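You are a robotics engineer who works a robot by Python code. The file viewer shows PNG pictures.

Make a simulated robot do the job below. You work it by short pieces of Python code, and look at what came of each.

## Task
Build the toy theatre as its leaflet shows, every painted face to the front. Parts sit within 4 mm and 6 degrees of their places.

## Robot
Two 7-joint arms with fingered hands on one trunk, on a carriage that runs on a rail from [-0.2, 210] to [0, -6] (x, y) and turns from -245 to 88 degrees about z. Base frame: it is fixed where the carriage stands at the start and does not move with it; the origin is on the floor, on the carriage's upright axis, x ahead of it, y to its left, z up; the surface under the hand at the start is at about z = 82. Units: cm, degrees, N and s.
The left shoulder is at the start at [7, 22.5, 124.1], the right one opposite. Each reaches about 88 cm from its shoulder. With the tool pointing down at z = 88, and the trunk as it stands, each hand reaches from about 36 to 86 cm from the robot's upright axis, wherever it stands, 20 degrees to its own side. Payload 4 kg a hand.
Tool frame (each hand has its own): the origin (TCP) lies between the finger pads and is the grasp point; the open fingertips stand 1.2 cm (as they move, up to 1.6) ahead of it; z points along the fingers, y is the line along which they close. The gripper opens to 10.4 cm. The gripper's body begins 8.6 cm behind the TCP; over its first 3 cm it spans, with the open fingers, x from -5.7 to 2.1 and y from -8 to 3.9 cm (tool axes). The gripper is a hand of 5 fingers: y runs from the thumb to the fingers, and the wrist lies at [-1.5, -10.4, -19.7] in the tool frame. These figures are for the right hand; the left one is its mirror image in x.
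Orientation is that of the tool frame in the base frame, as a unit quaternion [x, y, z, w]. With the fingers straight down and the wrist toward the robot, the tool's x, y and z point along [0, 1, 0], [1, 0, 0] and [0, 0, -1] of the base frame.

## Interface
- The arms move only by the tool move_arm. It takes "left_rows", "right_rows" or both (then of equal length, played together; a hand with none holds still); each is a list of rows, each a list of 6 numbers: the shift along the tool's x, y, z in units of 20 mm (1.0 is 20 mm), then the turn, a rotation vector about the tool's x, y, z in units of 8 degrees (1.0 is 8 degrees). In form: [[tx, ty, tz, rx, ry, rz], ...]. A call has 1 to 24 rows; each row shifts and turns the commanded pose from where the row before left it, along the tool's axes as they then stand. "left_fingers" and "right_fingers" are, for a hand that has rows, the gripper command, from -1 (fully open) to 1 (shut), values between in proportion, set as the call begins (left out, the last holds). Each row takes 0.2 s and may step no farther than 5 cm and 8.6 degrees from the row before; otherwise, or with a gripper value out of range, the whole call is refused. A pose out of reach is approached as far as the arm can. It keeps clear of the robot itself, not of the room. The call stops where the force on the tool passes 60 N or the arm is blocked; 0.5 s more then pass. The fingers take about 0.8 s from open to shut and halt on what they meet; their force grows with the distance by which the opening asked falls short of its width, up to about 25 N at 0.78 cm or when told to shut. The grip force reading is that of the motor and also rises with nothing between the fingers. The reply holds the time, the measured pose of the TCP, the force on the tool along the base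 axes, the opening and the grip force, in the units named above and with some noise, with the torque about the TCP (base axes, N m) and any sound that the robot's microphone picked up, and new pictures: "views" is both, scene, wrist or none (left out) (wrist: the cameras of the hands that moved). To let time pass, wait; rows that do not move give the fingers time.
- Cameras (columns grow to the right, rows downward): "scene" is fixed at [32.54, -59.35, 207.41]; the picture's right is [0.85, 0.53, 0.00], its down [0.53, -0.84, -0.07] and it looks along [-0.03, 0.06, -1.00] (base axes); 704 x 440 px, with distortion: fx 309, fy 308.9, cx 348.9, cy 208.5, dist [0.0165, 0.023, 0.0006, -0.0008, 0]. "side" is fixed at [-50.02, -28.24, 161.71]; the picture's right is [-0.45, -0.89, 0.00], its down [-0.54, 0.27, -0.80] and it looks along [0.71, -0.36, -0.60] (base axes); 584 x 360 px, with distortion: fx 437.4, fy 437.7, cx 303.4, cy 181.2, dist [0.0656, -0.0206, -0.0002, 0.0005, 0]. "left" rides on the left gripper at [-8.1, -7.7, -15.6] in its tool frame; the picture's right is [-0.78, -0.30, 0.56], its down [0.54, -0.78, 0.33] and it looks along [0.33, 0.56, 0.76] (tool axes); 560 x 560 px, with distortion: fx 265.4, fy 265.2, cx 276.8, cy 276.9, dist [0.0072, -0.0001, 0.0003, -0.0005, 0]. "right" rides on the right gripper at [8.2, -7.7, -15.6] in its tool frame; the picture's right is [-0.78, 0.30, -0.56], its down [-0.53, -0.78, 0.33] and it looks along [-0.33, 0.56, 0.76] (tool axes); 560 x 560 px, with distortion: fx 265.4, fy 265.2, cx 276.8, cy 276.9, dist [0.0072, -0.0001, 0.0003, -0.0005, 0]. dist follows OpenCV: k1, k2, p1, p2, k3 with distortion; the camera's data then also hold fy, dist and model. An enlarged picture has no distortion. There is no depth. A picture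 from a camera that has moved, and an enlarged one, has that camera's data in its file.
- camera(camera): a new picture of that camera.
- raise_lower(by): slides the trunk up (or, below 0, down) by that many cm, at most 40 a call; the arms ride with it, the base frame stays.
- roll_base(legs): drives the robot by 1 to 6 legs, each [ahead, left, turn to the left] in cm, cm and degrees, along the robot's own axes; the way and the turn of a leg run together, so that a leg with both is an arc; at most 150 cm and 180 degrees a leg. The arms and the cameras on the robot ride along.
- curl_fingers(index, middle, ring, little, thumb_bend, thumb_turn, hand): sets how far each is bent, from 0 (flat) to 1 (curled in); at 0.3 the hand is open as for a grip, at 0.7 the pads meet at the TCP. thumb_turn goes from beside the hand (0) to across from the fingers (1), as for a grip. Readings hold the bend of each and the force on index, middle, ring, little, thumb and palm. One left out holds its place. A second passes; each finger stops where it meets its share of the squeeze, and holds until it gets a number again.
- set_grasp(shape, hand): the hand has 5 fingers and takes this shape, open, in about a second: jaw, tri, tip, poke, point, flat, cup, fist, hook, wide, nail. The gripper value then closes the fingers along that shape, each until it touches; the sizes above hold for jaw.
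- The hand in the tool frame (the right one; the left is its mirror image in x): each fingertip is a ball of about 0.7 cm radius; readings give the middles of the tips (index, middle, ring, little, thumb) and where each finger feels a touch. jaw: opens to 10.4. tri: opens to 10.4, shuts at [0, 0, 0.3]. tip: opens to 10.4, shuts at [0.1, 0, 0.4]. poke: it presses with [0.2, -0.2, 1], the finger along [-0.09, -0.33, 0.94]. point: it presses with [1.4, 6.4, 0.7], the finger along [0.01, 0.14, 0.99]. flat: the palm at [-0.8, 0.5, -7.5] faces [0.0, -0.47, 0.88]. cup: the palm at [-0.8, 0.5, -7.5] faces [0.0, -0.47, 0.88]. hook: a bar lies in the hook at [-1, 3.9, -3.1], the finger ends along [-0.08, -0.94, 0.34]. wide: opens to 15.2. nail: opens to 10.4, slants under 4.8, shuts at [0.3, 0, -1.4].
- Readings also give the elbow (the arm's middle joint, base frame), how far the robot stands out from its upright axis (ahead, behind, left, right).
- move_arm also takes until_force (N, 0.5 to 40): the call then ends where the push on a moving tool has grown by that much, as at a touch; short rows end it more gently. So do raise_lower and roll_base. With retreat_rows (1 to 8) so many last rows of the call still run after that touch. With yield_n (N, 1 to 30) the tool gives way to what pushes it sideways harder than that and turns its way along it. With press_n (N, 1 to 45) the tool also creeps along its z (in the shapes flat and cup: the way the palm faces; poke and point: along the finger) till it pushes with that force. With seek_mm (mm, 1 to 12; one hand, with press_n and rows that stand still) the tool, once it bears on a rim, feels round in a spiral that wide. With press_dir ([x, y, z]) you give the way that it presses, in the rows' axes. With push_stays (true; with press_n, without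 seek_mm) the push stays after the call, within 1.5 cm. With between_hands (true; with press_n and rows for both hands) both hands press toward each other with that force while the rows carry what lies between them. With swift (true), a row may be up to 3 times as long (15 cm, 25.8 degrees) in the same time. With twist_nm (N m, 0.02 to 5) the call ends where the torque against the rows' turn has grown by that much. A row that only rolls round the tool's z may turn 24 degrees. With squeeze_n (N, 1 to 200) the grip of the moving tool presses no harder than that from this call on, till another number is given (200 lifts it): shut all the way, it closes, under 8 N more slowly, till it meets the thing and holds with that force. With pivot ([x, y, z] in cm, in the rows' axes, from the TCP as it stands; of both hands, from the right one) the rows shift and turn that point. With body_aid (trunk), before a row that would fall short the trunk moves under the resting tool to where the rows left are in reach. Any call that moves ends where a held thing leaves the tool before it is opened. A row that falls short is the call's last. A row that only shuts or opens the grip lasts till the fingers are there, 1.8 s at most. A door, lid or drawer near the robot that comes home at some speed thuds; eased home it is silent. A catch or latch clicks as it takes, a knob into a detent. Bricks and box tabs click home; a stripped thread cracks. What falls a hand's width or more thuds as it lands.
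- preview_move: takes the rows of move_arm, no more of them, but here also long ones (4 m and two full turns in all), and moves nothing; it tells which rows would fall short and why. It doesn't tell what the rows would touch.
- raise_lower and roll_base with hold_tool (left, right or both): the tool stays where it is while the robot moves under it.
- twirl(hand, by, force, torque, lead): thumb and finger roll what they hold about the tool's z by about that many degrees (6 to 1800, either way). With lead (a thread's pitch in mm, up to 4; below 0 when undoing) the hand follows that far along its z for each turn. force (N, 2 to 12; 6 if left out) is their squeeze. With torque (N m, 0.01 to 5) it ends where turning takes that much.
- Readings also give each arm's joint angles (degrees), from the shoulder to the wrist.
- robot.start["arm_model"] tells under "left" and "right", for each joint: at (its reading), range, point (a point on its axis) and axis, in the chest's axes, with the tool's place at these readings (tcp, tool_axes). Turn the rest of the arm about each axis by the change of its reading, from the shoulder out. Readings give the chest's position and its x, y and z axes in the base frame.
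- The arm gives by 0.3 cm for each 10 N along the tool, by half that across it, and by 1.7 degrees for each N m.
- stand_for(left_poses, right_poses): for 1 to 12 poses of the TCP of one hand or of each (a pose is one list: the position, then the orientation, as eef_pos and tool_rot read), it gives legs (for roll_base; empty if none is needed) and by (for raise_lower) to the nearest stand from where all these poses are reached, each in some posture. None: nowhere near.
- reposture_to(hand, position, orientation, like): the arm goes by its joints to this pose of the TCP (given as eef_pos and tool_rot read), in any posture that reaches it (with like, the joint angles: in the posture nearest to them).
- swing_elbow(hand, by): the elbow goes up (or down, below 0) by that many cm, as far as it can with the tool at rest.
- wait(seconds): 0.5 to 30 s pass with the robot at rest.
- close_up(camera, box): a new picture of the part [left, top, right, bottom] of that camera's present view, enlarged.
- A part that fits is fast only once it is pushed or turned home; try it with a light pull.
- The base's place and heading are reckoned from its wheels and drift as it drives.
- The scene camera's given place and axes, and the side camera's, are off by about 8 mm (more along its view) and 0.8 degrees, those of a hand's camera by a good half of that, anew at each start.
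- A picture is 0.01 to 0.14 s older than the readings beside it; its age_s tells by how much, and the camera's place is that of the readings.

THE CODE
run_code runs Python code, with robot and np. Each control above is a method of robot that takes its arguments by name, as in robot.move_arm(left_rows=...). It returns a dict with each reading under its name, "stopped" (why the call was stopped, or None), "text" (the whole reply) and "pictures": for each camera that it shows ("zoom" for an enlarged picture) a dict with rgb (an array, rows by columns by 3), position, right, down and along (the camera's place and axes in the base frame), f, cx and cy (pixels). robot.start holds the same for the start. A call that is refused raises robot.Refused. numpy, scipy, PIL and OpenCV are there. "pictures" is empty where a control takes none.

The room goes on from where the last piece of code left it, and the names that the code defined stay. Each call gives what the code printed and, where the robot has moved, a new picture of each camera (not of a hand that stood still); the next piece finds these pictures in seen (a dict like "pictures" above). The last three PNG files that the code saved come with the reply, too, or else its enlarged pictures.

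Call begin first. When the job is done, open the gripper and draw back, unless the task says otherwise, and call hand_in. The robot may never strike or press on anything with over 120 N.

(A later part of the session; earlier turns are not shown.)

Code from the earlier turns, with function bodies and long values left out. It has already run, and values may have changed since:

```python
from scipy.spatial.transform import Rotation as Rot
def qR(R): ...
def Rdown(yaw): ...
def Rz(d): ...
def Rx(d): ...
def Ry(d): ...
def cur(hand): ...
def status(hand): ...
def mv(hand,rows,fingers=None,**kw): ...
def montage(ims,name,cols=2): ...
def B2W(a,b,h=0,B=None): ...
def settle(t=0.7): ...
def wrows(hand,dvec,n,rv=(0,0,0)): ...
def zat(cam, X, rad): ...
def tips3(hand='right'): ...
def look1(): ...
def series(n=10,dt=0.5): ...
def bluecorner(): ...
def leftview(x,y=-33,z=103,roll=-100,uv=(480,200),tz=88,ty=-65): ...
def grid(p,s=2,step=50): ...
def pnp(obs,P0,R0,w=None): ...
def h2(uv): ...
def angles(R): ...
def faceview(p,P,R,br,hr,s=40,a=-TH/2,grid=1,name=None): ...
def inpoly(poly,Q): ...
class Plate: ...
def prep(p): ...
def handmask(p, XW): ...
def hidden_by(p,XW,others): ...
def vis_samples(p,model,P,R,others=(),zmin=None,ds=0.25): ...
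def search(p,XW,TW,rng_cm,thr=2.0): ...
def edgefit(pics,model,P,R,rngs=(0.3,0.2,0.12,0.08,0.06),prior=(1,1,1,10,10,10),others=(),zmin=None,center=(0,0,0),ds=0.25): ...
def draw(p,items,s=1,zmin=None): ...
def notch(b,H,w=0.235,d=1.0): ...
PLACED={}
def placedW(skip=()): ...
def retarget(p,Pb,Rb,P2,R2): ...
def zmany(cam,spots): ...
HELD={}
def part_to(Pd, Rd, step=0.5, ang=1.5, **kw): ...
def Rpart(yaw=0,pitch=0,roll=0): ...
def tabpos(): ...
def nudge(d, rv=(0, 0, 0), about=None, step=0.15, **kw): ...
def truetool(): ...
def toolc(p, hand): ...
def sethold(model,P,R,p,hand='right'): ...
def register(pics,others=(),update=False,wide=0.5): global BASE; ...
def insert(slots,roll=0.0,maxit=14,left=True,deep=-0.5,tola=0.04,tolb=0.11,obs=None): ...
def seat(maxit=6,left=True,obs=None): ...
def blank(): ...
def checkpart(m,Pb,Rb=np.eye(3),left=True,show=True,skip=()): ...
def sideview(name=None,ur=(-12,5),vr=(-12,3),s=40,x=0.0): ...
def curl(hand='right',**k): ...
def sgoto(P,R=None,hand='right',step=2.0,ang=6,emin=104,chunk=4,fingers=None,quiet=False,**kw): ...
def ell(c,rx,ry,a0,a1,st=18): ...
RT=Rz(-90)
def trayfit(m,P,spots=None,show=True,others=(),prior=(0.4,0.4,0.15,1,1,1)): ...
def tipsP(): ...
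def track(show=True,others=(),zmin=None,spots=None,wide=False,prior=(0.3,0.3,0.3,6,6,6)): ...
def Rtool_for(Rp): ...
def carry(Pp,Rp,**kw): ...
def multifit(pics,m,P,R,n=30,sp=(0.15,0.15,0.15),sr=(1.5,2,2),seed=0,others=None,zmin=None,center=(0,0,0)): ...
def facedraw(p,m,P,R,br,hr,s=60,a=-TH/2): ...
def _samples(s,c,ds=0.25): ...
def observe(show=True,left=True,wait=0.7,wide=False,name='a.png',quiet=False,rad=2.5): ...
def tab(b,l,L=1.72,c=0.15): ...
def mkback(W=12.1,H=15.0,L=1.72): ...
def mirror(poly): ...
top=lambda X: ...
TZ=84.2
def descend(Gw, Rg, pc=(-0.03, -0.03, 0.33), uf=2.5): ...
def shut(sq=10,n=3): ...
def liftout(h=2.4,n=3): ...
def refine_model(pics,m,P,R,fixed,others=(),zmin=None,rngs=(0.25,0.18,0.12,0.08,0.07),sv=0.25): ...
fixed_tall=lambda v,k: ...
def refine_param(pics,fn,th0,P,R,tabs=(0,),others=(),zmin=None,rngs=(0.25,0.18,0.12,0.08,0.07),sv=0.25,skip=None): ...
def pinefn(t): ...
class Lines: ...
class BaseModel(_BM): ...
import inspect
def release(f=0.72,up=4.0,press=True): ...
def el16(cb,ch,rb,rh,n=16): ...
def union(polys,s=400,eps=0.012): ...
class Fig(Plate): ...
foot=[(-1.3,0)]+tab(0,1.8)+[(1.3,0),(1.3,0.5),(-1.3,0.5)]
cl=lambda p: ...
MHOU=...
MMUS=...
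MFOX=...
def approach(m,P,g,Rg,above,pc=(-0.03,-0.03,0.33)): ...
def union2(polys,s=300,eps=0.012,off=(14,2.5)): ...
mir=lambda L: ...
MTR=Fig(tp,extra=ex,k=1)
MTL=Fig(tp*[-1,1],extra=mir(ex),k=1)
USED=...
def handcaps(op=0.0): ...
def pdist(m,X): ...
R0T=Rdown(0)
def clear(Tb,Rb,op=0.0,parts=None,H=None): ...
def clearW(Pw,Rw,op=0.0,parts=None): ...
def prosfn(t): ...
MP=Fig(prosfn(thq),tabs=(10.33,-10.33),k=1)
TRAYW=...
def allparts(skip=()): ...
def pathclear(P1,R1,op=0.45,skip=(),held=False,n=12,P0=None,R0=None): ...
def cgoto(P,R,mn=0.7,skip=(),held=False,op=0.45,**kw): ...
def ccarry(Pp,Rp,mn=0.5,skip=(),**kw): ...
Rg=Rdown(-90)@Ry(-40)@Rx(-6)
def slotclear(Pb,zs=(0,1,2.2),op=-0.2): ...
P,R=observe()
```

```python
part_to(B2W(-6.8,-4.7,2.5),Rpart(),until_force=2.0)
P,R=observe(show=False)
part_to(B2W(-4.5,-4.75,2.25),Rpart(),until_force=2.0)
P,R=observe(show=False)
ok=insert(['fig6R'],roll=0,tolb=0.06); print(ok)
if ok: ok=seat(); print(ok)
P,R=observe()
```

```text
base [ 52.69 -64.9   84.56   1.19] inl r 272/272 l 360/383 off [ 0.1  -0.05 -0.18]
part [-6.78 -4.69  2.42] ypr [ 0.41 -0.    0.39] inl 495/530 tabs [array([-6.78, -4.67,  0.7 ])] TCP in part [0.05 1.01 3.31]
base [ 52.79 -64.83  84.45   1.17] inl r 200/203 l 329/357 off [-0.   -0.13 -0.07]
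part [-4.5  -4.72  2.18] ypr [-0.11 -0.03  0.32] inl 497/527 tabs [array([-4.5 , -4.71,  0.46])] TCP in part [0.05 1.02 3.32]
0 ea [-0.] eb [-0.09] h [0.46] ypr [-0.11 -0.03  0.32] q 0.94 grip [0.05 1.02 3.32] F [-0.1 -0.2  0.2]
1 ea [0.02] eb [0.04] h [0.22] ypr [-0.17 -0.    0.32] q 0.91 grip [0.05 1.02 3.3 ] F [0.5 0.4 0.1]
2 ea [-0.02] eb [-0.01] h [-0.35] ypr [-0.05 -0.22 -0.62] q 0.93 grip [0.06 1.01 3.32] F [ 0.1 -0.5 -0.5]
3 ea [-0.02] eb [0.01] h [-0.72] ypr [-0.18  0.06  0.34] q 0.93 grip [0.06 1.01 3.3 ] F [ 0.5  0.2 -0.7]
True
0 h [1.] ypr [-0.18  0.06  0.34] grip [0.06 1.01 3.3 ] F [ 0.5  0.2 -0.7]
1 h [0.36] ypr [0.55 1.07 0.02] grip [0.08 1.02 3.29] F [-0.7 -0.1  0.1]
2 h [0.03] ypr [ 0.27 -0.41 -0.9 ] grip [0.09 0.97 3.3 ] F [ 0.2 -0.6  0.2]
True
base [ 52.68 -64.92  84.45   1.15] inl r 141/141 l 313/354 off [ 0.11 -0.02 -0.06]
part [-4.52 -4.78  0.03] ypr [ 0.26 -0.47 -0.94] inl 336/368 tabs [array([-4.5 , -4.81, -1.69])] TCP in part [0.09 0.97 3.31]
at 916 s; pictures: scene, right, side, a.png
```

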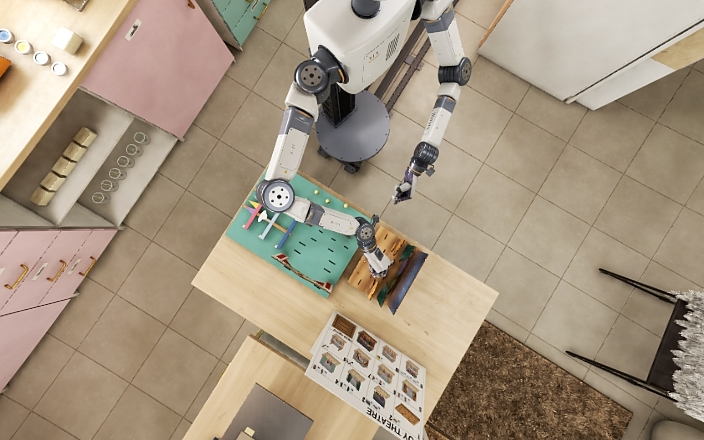

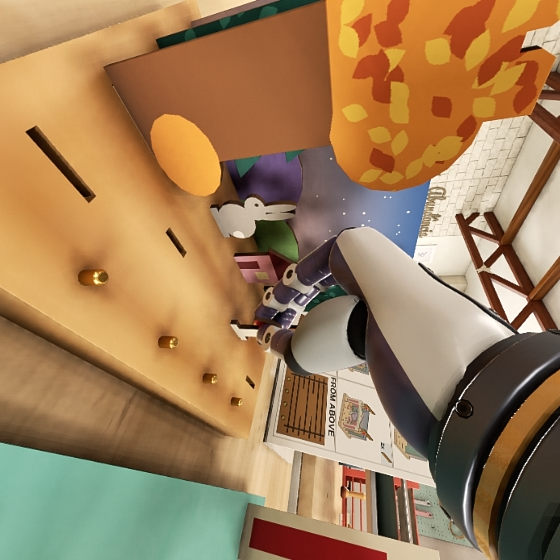

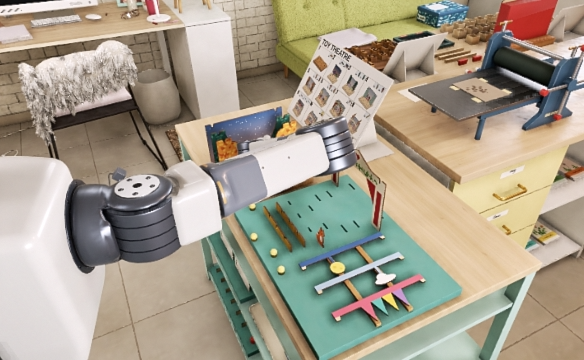

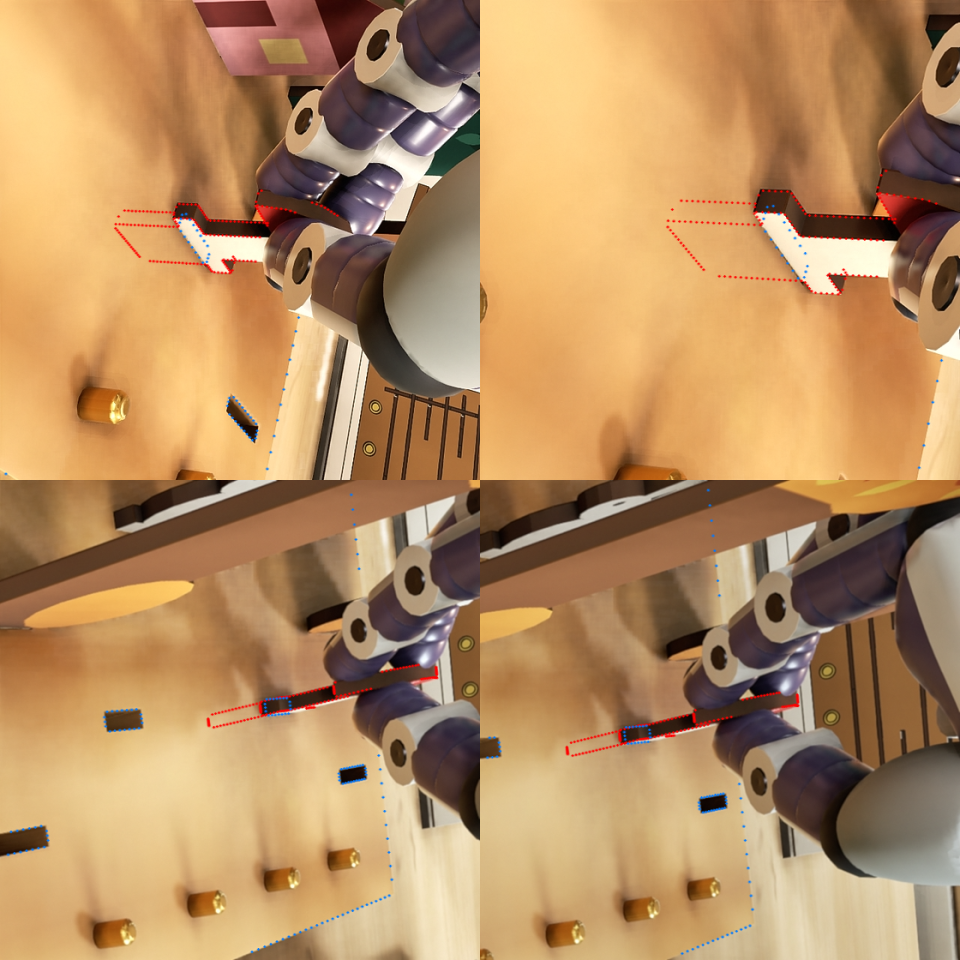

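```python
nudge([0,0,-0.06],until_force=3)
mv('right',[[0]*6]*5,fingers=0.79); settle(0.6); print(tips3(),status('right'))
p,r=cur('right'); print(pathclear(p+[0,0.5,2.9],r,0.35))
nudge([0,0.5,2.9],step=0.4,until_force=2.5)
USED|={'fig6R'}; PLACED['mush']=(MMUS,np.array([-4.5,-4.8,0]),np.eye(3))
p,r=cur('right'); cgoto(p+[-6,0,0.3],r,mn=0.2,op=0.35)
settle(0.5)
PLACED['mush']=checkpart(MMUS,[-4.5,-4.8,0],skip=('mush',))
for n,m,Pb in (('treeR',MTR,[-2.25,-10,0]),('treeL',MTL,[-2.25,10,0]),('house',MHOU,[0,-2.39,0])):
    print(n); PLACED[n]=checkpart(m,Pb,show=False,skip=(n,))
```

```text
idx [0.9  1.22 0.29] mid [-0.8   1.3   0.43] th [ 0.   -1.33  0.32] f [0.1 0.  0. ] gap 1.26 right p=[ 48.39 -68.68  87.64] F=[0.2 0.4 0. ] M=[-0.03 -0.01 -0.02] gap=1.26 ff=0.1 q=[  85.   65. -116.   93.   11.  -42.   53.]
((0.57, 'house', 4), np.float64(0.0))
clear ((1.26, 'treeL', 15), np.float64(0.0))
right p=[ 42.3  -68.15  90.83] F=[-0.3 -0.1 -0.4] M=[-0.02  0.02 -0.02] gap=1.26 ff=0.1 q=[  90.   77. -118.  107.   11.  -45.   48.] elbow [1.4, -63.63, 120.03] err 0.10 0.0
base [ 52.64 -64.94  84.4    1.24] part [-4.5 -4.8 -0. ] ypr [ 0.31 -0.09 -0.05] inl 767/836
treeR
base [ 52.65 -64.94  84.39   1.23] part [ -2.25 -10.01   0.01] ypr [ 0.53 -0.02 -0.13] inl 383/447
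treeL
base [ 52.61 -64.88  84.4    1.44] part [-2.25  9.94 -0.01] ypr [-0.36 -0.   -0.1 ] inl 696/763
house
base [ 52.64 -64.94  84.4    1.26] part [ 0.01 -2.41 -0.  ] ypr [ 0.49 -0.84 -0.2 ] inl 680/756
at 923 s; pictures: scene, right, side, a.png
```

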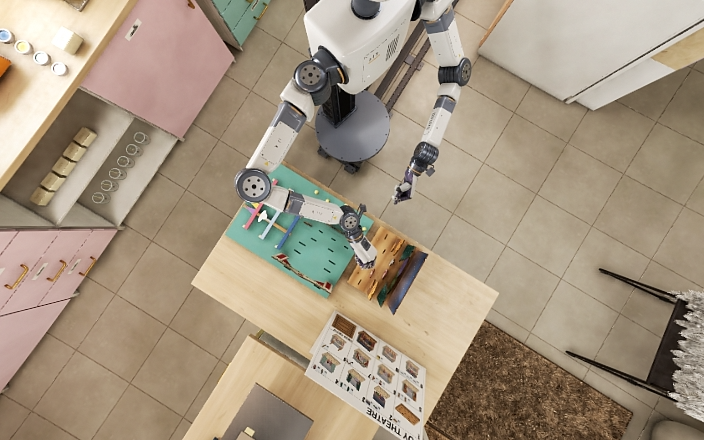

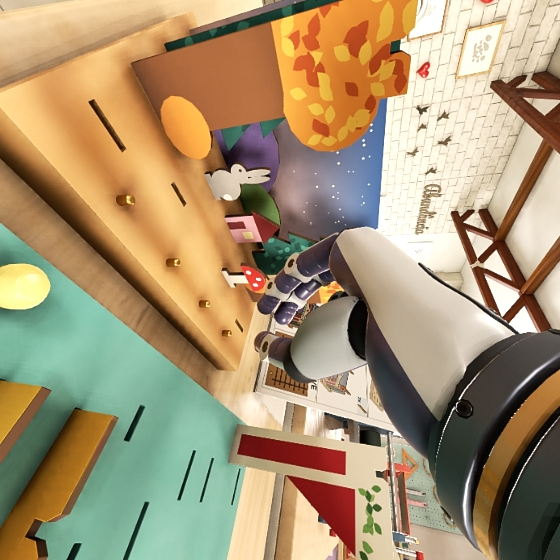

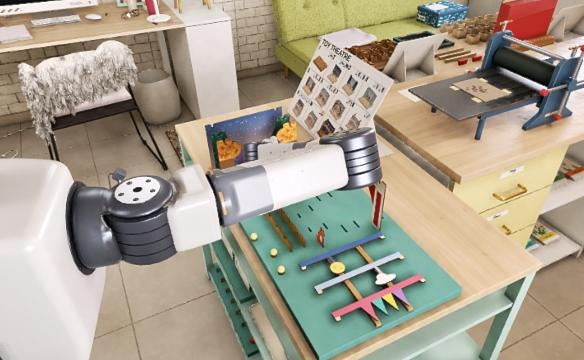

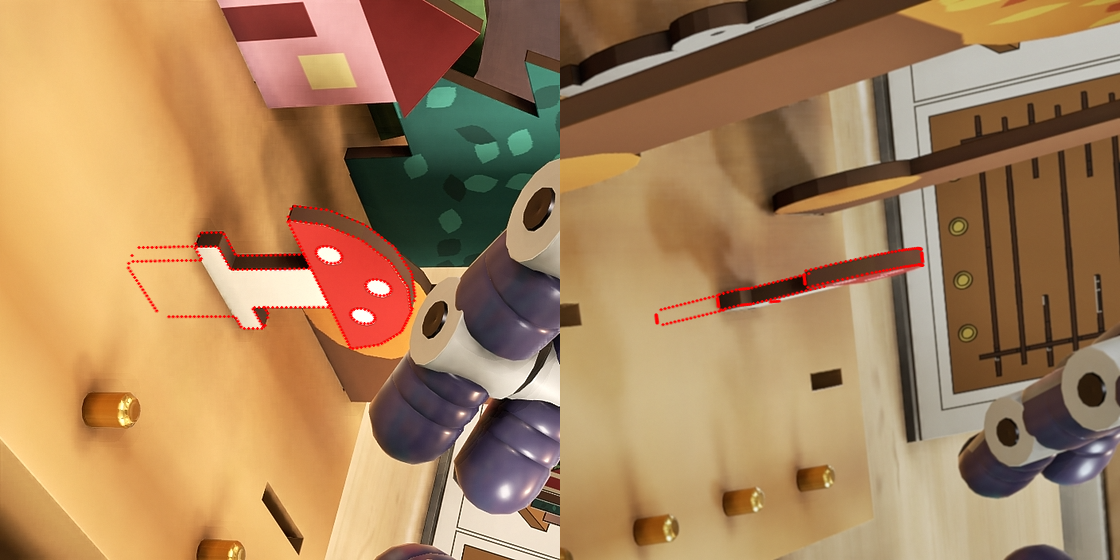

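```python
cgoto([34,-67,94],Rdown(-30)@Ry(-20)@Rx(-6))
cgoto([22,-66,95.5],Rdown(-80)@Ry(0)@Rx(-6))
Rg=Rdown(-90)@Ry(20)@Rx(-5)
cgoto([15,-66.4,94],Rg,fingers=0.76); settle(0.7)
P,R=trayfit(MFOX,[16.55,-66.65,TZ+0.1],show=False)
pf=zat('right',P+[0.3,0,3],3.6); pl=zat('left',P+[0.3,0,3],3.4)
montage([facedraw(pf,MFOX,P,R,(-2,3),(-0.5,6.2),s=110),draw(pf,[(MFOX,P,R,(0,0,255))])],'a.png')
```

```text
clear ((4.21, 'mush', 0), np.float64(0.0))
right p=[ 33.98 -67.06  93.98] F=[-0.1 -0.1  0.2] M=[0.   0.   0.03] gap=1.26 ff=0.2 q=[  95.   87. -112.  117.   34.  -63.   57.] elbow [-4.45, -62.99, 120.72] err 0.07 0.4
clear ((6.24, 't_fox', 3), np.float64(1.0))
right p=[ 22.   -65.85  95.56] F=[-0.6  0.6 -0.4] M=[ 0.   -0.01 -0.01] gap=1.26 ff=0.0 q=[  94.  101. -108.  132.   38.  -87.  102.] elbow [-12.58, -60.94, 119.87] err 0.16 0.5
clear ((3.13, 't_fox', 3), np.float64(0.91))
right p=[ 15.1  -66.61  93.89] F=[ 0.6 -1.   0. ] M=[0.02 0.01 0.  ] gap=1.38 ff=0.0 q=[  93.  124. -114.  138.   26.  -67.  114.] elbow [-24.12, -52.84, 118.55] err 0.26 0.4
in tray [ 16.58 -66.62  84.34] ypr [-0.24  0.43  0.17] inl 218/236
at 930 s; pictures: scene, right, side, a.png
```

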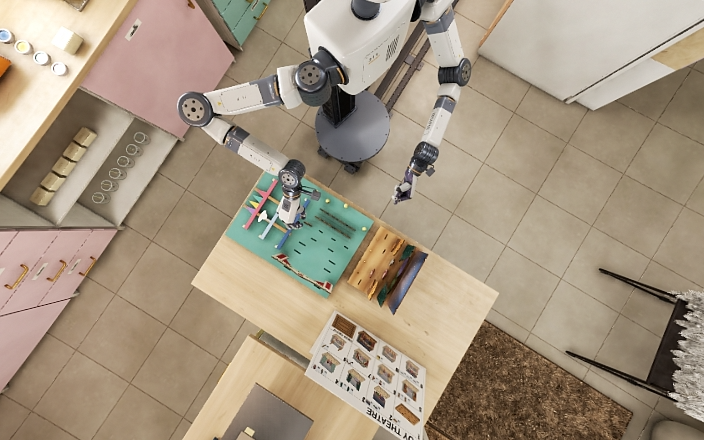

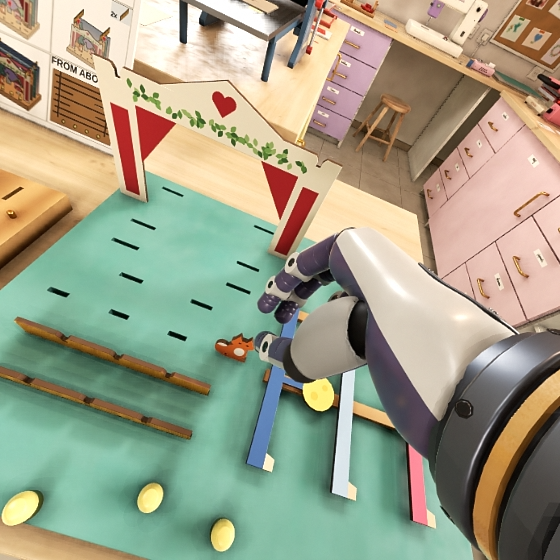

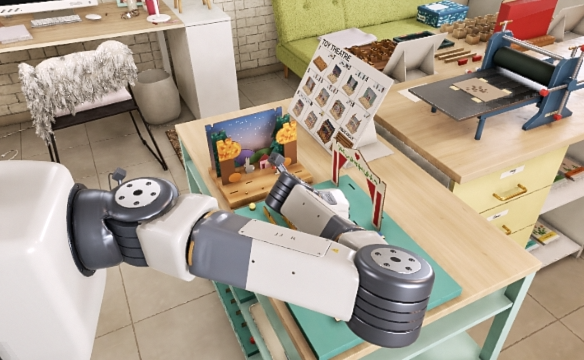

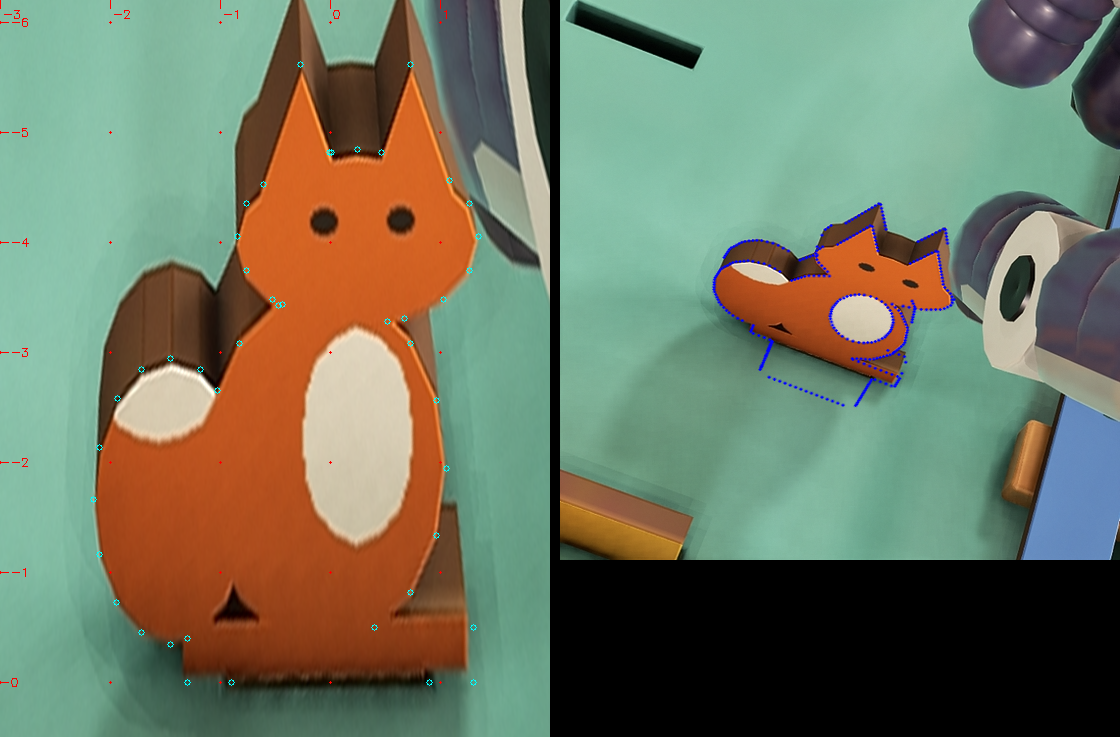

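```python
MFOX=Fig(union([foot,el16(0,1.8,1.1,1.6),el16(-0.3,3.9,1.1,0.8),el16(1.4,1.5,0.7,1.3),[(0.6,4.2),(0.2,5.5),(-0.15,4.4)],[(-0.45,4.4),(-0.8,5.5),(-1.2,4.2)]]),extra=[cl(el16(-0.3,2.1,0.5,1.0)),cl(el16(0.02,4.08,.125,.125,6)),cl(el16(-0.68,4.08,.125,.125,6))])
P,R=trayfit(MFOX,[16.6,-66.62,TZ+0.1],show=False); TRAYW['fox']=(MFOX,P,R)
pA=zmany('right',[([25.9,-82.15,92],14),([35,-82.15,87],5),([16.5,-82.15,87],5),([34,-82.15,97],5),([18,-82.15,97],5)])
Pp,Rp,info=edgefit(pA,MP,np.array([25.9,-82.15,TZ+.1]),RT,rngs=(0.3,0.2,0.15,0.1,0.07),prior=(0.4,0.4,0.1,1,1,1),zmin=TZ+0.2); print(Pp,info['inl'],info['ntot'])
montage([facedraw(pA[0],MP,Pp,Rp,(-13,13),(-1,18.5),s=45)],'a.png',cols=1)
```

```text
in tray [ 16.62 -66.65  84.41] ypr [-0.19  0.37  0.01] inl 246/250
[ 25.97 -82.13  84.27] 779 1123
at 930 s; pictures: a.png
```

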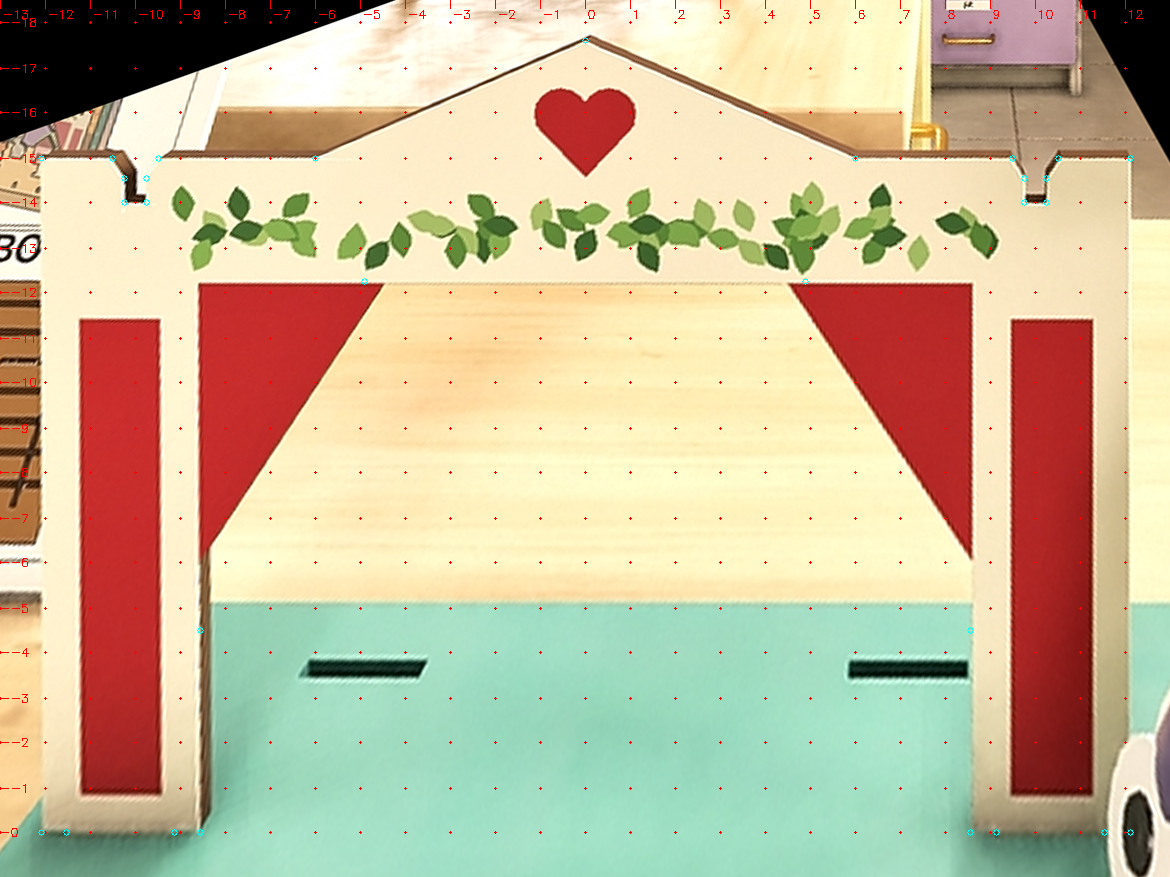

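```python
thq=[12.1,8.6,12.2,4.5,6.1,6.0,17.6]
exq=[cl([(9.45,.8),(11.25,.8),(11.25,11.4),(9.45,11.4)]),[(8.6,6.3),(8.6,12.2),(4.6,12.2)],[(-0.9,15.5),(0,14.57),(0.9,15.5)]]
MP=Fig(prosfn(thq),tabs=(10.33,-10.33),k=1,extra=exq+mir(exq[:2]))
Pp,Rp,info=edgefit(pA,MP,Pp,Rp,rngs=(0.15,0.1,0.07),prior=(0.4,0.4,0.1,1,1,1),zmin=TZ+0.2); print(Pp,info['inl'],info['ntot'],Rot.from_matrix(RT.T@Rp).as_euler('ZYX',degrees=True)); TRAYW['pros']=(MP,Pp,Rp)
Rg=Rdown(-90)@Ry(20)@Rx(-6)
Rb=R0T@Ry(20)@Rx(-6); Tb=np.array([-4.5,4.8-0.27,4.0])-Rb@[-0.03,-0.03,0.33]
print([clear(Tb+[0,0,z],Rb,-0.2)[:2] for z in (0,1,2.2)])
P,R=approach(MFOX,P,[0,-0.25,4.0],Rg,3.0)
```

```text
[ 25.95 -82.15  84.28] 1557 1793 [ 0.17 -0.04 -0.07]
[[(0.85, 'rab', 4), (1.19, 'treeL', 2)], [(0.89, 'treeL', 2), (1.29, 'rab', 4)], [(0.54, 'treeL', 1), (1.82, 'rab', 4)]]
in tray [ 16.54 -66.74  84.39] ypr [-0.34  0.19  0.09] inl 106/114
[[1.27, 0.6, 7.56], [1.48, -0.95, 6.81], [-1.32, -0.14, 6.96]]
in tray [ 16.64 -66.58  84.47] ypr [ 0.41  0.24 -0.05] inl 135/138
[[1.31, 0.54, 4.46], [1.49, -1.01, 3.7], [-1.29, -0.15, 3.84]] right p=[ 16.32 -66.9   88.68] F=[0.  0.2 0. ] M=[-0.02  0.03  0.  ] gap=1.38 ff=0.0 q=[  97.  118. -128.  133.   14.  -66.  124.]
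at 935 s; pictures: scene, right, side, a.png
```

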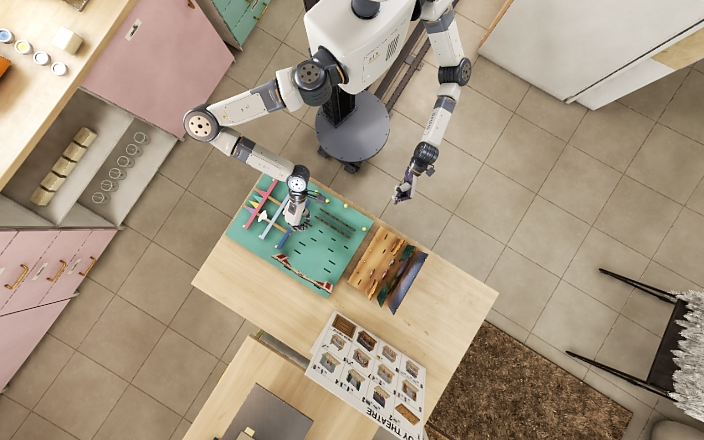

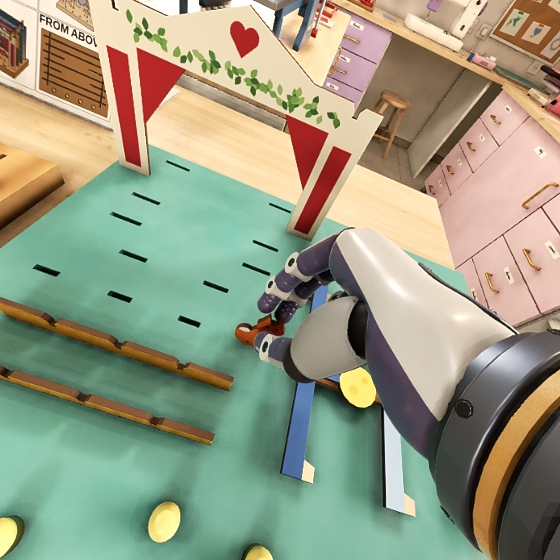

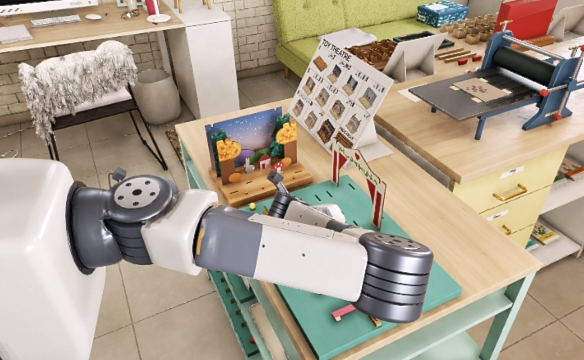

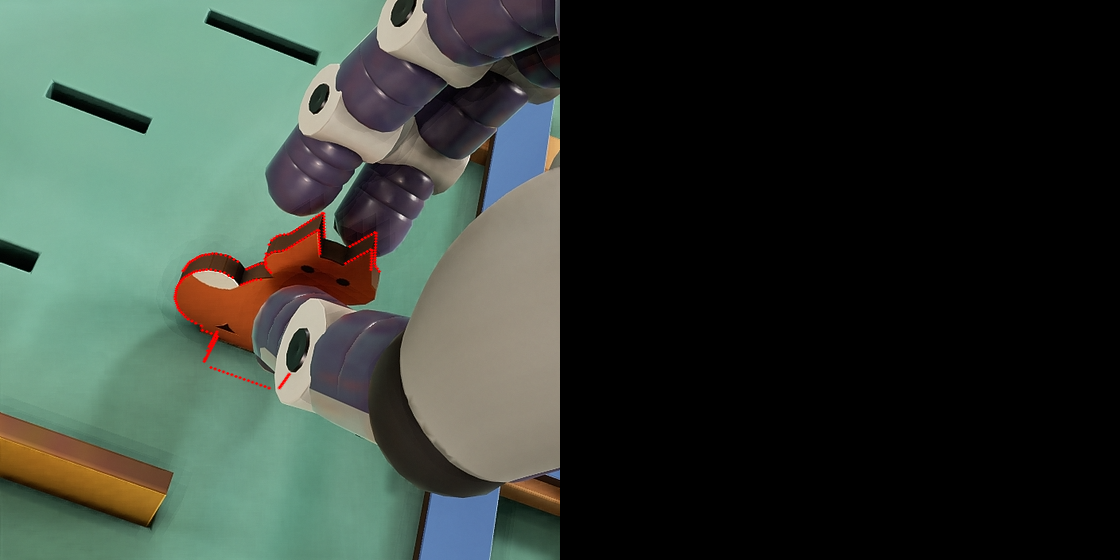

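```python
mv('right',wrows('right',[-0.11,0.04,-0.05],1)); settle(0.6)
P,R=trayfit(MFOX,P,show=False); print(np.round(tipsP()[[0,1,4]],2).tolist())
shut(10)
P,R=track(show=False); print(np.round(tipsP()[[0,1,4]],2).tolist())
liftout(1.0,2)
P,R=track(); print(np.round(tipsP()[[0,1,4]],2).tolist())
```

```text
in tray [ 16.64 -66.68  84.58] ypr [ 0.38  0.31 -0.02] inl 156/164
[[1.26, 0.39, 4.38], [1.45, -1.16, 3.63], [-1.34, -0.31, 3.77]]
idx [0.8  0.54 0.5 ] mid [-0.87  0.6   0.32] th [-0.06 -0.84  0.18] f [4.2 5.  9.1] gap 0.10 right p=[ 16.09 -66.8   88.64] F=[ 0.9 -0.5 -0.5] M=[-0.05 -0.04  0.01] gap=0.10 ff=10.0 q=[  97.  118. -129.  133.   14.  -65.  124.]
part [ 16.66 -66.71  84.62] ypr(tray) [ 0.37 -1.28  0.87] inl 137/182
[[0.63, 0.49, 4.02], [0.65, -1.15, 3.64], [-0.79, -0.37, 3.93]]
idx [0.8  0.54 0.5 ] mid [-0.94  0.56  0.44] th [-0.15 -0.78  0.23] f [4.4 4.6 9. ] gap 0.00 right p=[ 16.26 -66.74  89.67] F=[0.4 0.3 0.3] M=[0.01 0.02 0.  ] gap=0.00 ff=9.9 q=[  96.  119. -126.  134.   15.  -66.  123.]
part [ 16.53 -66.64  85.41] ypr(tray) [ 0.13 -1.    0.81] inl 145/162
[[0.69, 0.51, 4.01], [0.68, -1.15, 3.5], [-0.66, -0.42, 3.85]]
at 942 s; pictures: scene, right, side, a.png
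```

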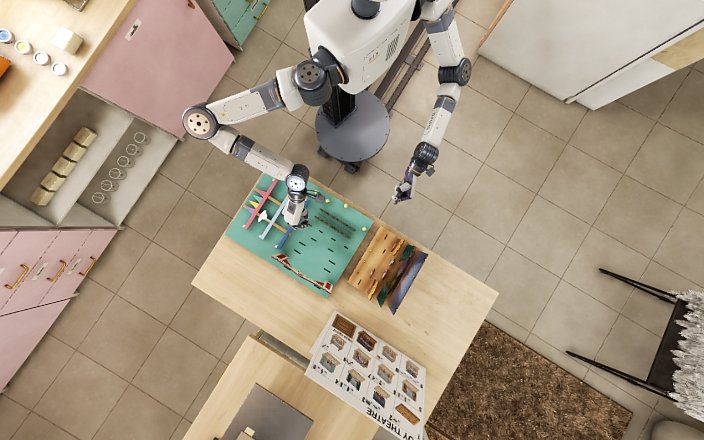

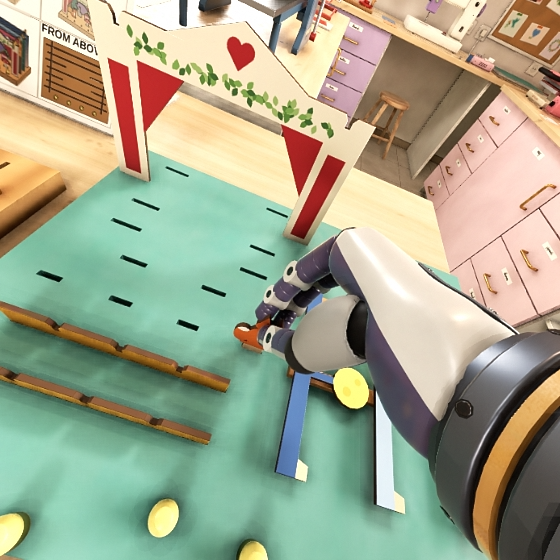

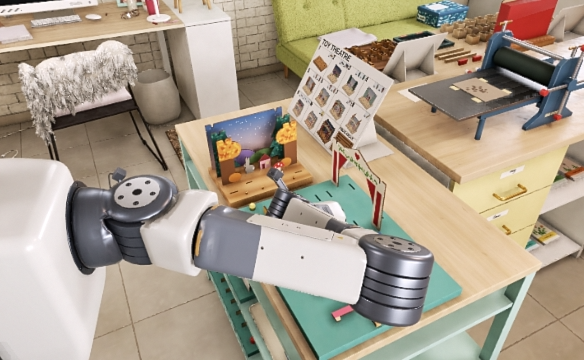

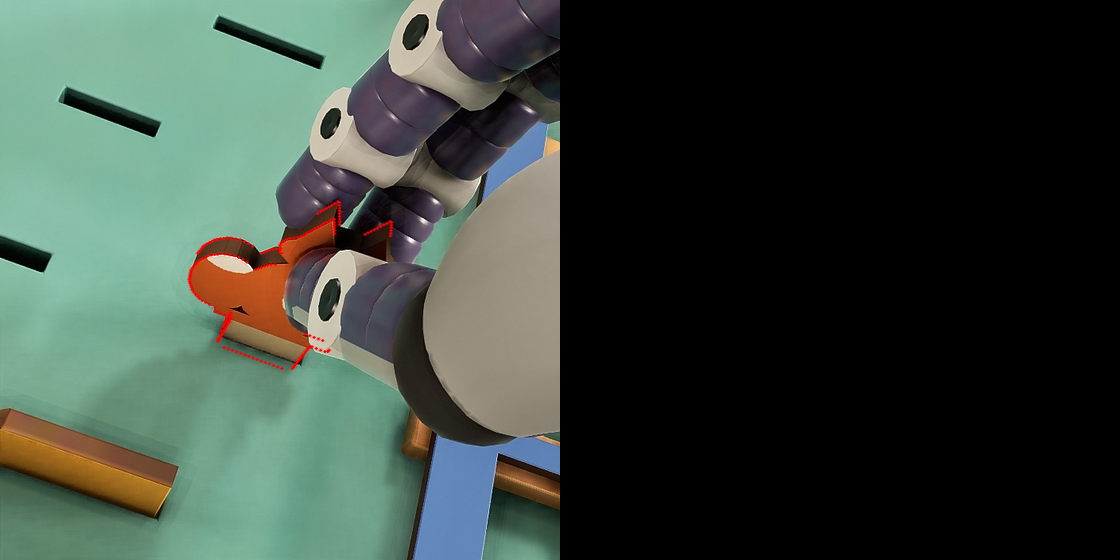

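```python
liftout(1.8,2)
P,R=track(show=False); print(np.round(tipsP()[[0,1,4]],2).tolist())
assert HELD['info']['inl']>0.6*HELD['info']['ntot'] and P[2]>86.5
TRAYW.pop('fox',None)
ccarry([24,-67.5,89.3],RT)
ccarry([35,-66,89.5],Rz(-55))
ccarry([41,-61,88.8],Rz(-8))
ccarry(B2W(-7.0,4.7,3.0),Rpart())
print(leftview(45.5,-30,98,uv=(410,200),ty=-60))
P,R=observe()
slotclear([-4.5,4.8,0])
```

```text
idx [0.8  0.54 0.5 ] mid [-0.94  0.56  0.44] th [-0.15 -0.78  0.23] f [4.4 4.7 9.2] gap 0.00 right p=[ 16.13 -66.62  91.45] F=[ 0.3  0.1 -0.6] M=[ 0.01 -0.01  0.  ] gap=0.00 ff=9.7 q=[  95.  120. -122.  136.   19.  -67.  120.]
part [ 16.72 -66.63  87.13] ypr(tray) [-0.39 -0.95  1.33] inl 166/177
[[0.66, 0.52, 4.06], [0.67, -1.14, 3.56], [-0.68, -0.43, 3.9]]
clear ((0.91, 'floor', 0), np.float64(0.0))
right p=[ 23.66 -67.68  93.44] F=[-0.3 -0.3 -0.4] M=[-0.02  0.02  0.01] gap=0.00 ff=10.1 q=[  98.  105. -117.  130.   29.  -76.  121.] elbow [-14.44, -59.82, 118.26] err 0.14 0.5
clear ((2.91, 'floor', 0), np.float64(0.0))
right p=[ 34.56 -66.31  93.83] F=[ 0.5 -0.9  0.2] M=[0. 0. 0.] gap=0.00 ff=10.1 q=[  96.   95. -112.  116.   42.  -46.   89.] elbow [-9.43, -62.23, 119.74] err 0.20 0.3
clear ((2.5, 'floor', 0), np.float64(1.0))
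right p=[ 41.12 -61.21  93.02] F=[-1.   0.5 -0.1] M=[ 0.   -0.02 -0.02] gap=0.09 ff=10.1 q=[  90.   83. -107.   95.  109.  -30.   -2.] elbow [-2.14, -63.35, 120.25] err 0.20 0.1
clear ((1.1, 'floor', 0), np.float64(1.0))
right p=[ 45.6  -61.    91.73] F=[-0.3  1.4  0.6] M=[-0.01 -0.03 -0.02] gap=0.09 ff=9.7 q=[  84.   73. -102.   82.  125.  -35.  -22.] elbow [3.92, -63.17, 118.75] err 0.25 0.3
left p=[ 39.29 -42.1   84.46] F=[ 0.  -0.4  0.6] M=[-0.01 -0.01  0.02] gap=9.61 ff=0.2 q=[ 40.   6. -71.  78.  60. -29.  91.] err 0.24 cm 0.5 deg
True
base [ 52.72 -64.83  84.46   1.08] inl r 83/84 l 343/376 off [-0.17 -0.17  0.06]
part [-7.07  4.66  2.96] ypr [-2.03  0.09 -0.12] inl 597/690 tabs [array([-7.07,  4.66,  1.24])] TCP in part [ 0.12 -0.46  4.2 ]
0 [(0.57, 'rab', 4), (1.12, 'treeL', 2), (1.36, 'treeR', 17)]
1 [(0.84, 'treeL', 2), (1.04, 'rab', 4), (1.55, 'treeR', 17)]
2.2 [(0.5, 'treeL', 1), (1.6, 'rab', 4), (1.9, 'treeR', 17)]
at 954 s; pictures: scene, right, left, side, a.png
```

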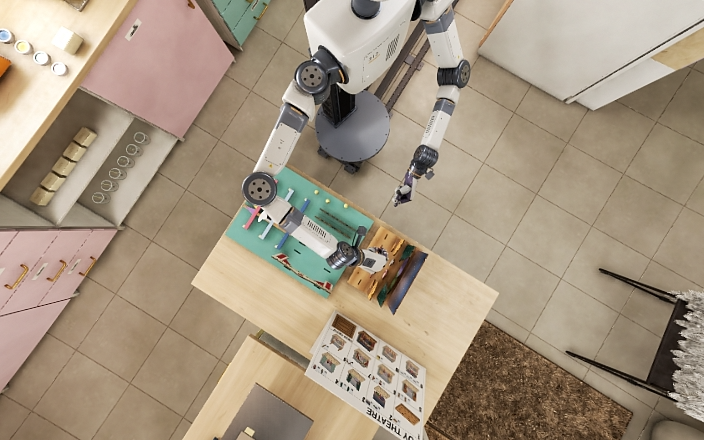

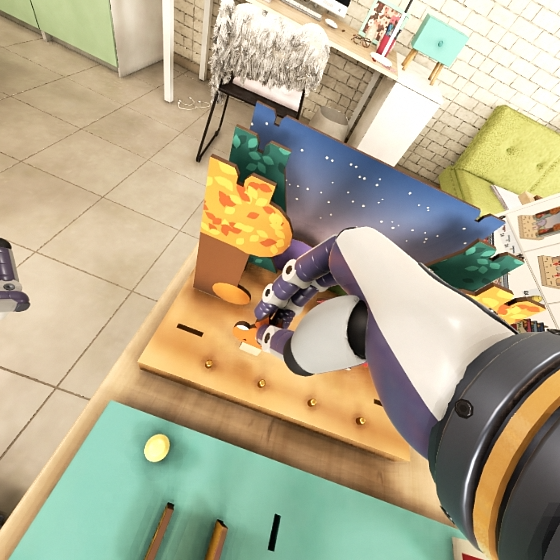

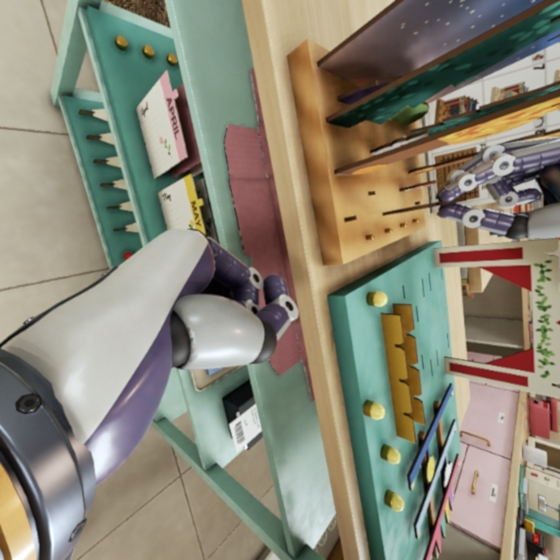

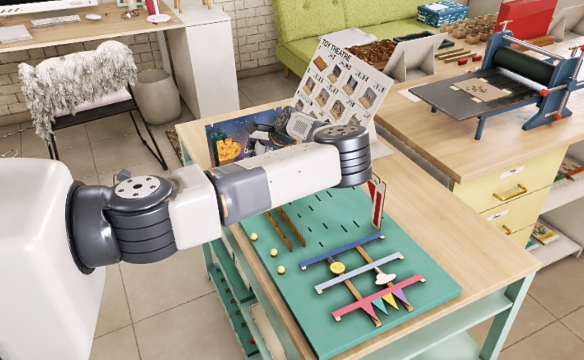

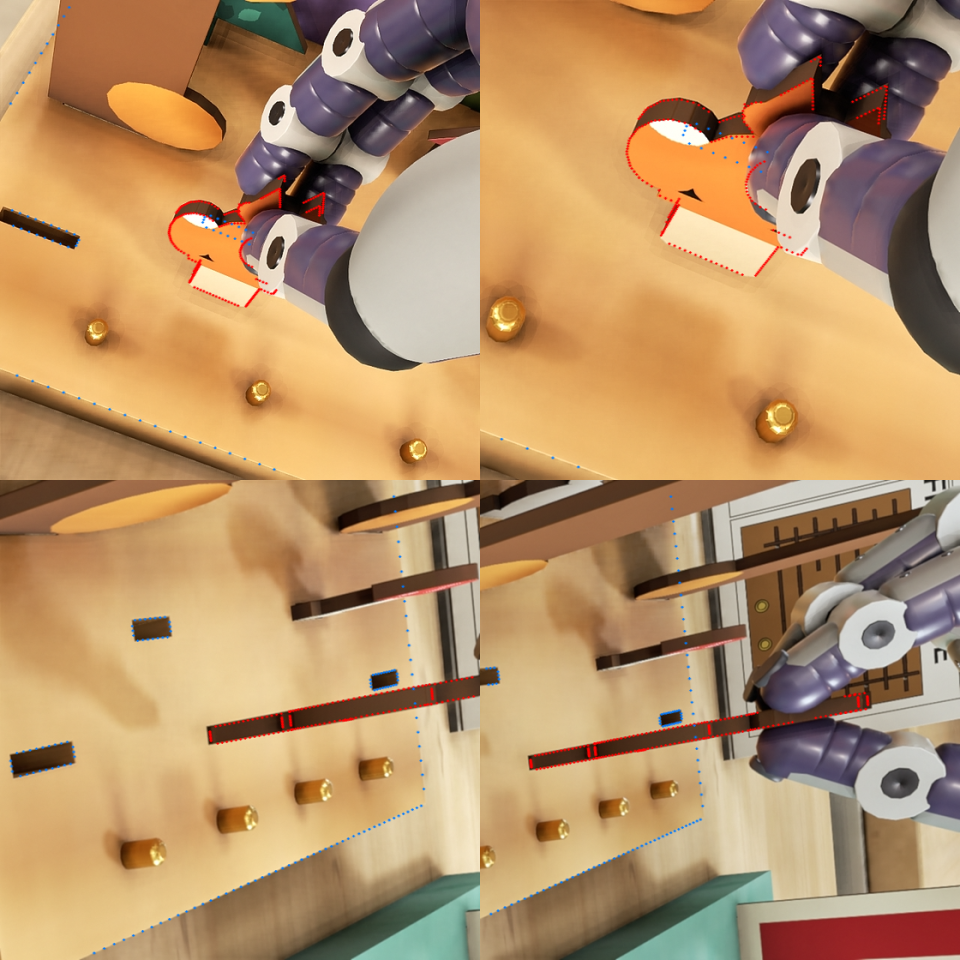

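```python
BSP=[((-6.5,8),6.5),((-8,-5),8)]
src=inspect.getsource(observe).replace("[(B2W(-3,5),7),(B2W(-3,-4),7)]","[(B2W(*c),r_) for c,r_ in BSP]").replace("(B2W(-2,0),10)","(B2W(*BSL[0]),BSL[1])")
BSL=((-4,2),10)
import linecache
def defsrc(src,name):
    fn='<gen_%s>'%name; linecache.cache[fn]=(len(src),None,src.splitlines(True),fn); exec(compile(src,fn,'exec'),globals())
defsrc(src,'observe'); OBS_SRC=src
part_to(B2W(-6.5,4.65,2.3),Rpart(),until_force=2.0)
P,R=observe(show=False)
part_to(B2W(-4.5,4.7,2.1),Rpart(),until_force=2.0)
P,R=observe()
```

```text
base [ 52.72 -64.84  84.45   1.09] inl r 107/136 l 362/381 off [-0.16 -0.12  0.07]
part [-6.52  4.28  2.28] ypr [-0.3   0.25 -0.83] inl 514/616 tabs [array([-6.52,  4.26,  0.56])] TCP in part [ 0.1  -0.4   4.24]
base [ 52.69 -65.    84.46   1.17] inl r 145/145 l 310/347 off [-0.13 -0.05  0.04]
part [-4.51  4.95  1.99] ypr [ 1.9  -0.36  0.44] inl 546/667 tabs [array([-4.5 ,  4.96,  0.27])] TCP in part [ 0.09 -0.4   4.26]
at 957 s; pictures: scene, right, side, a.png
```

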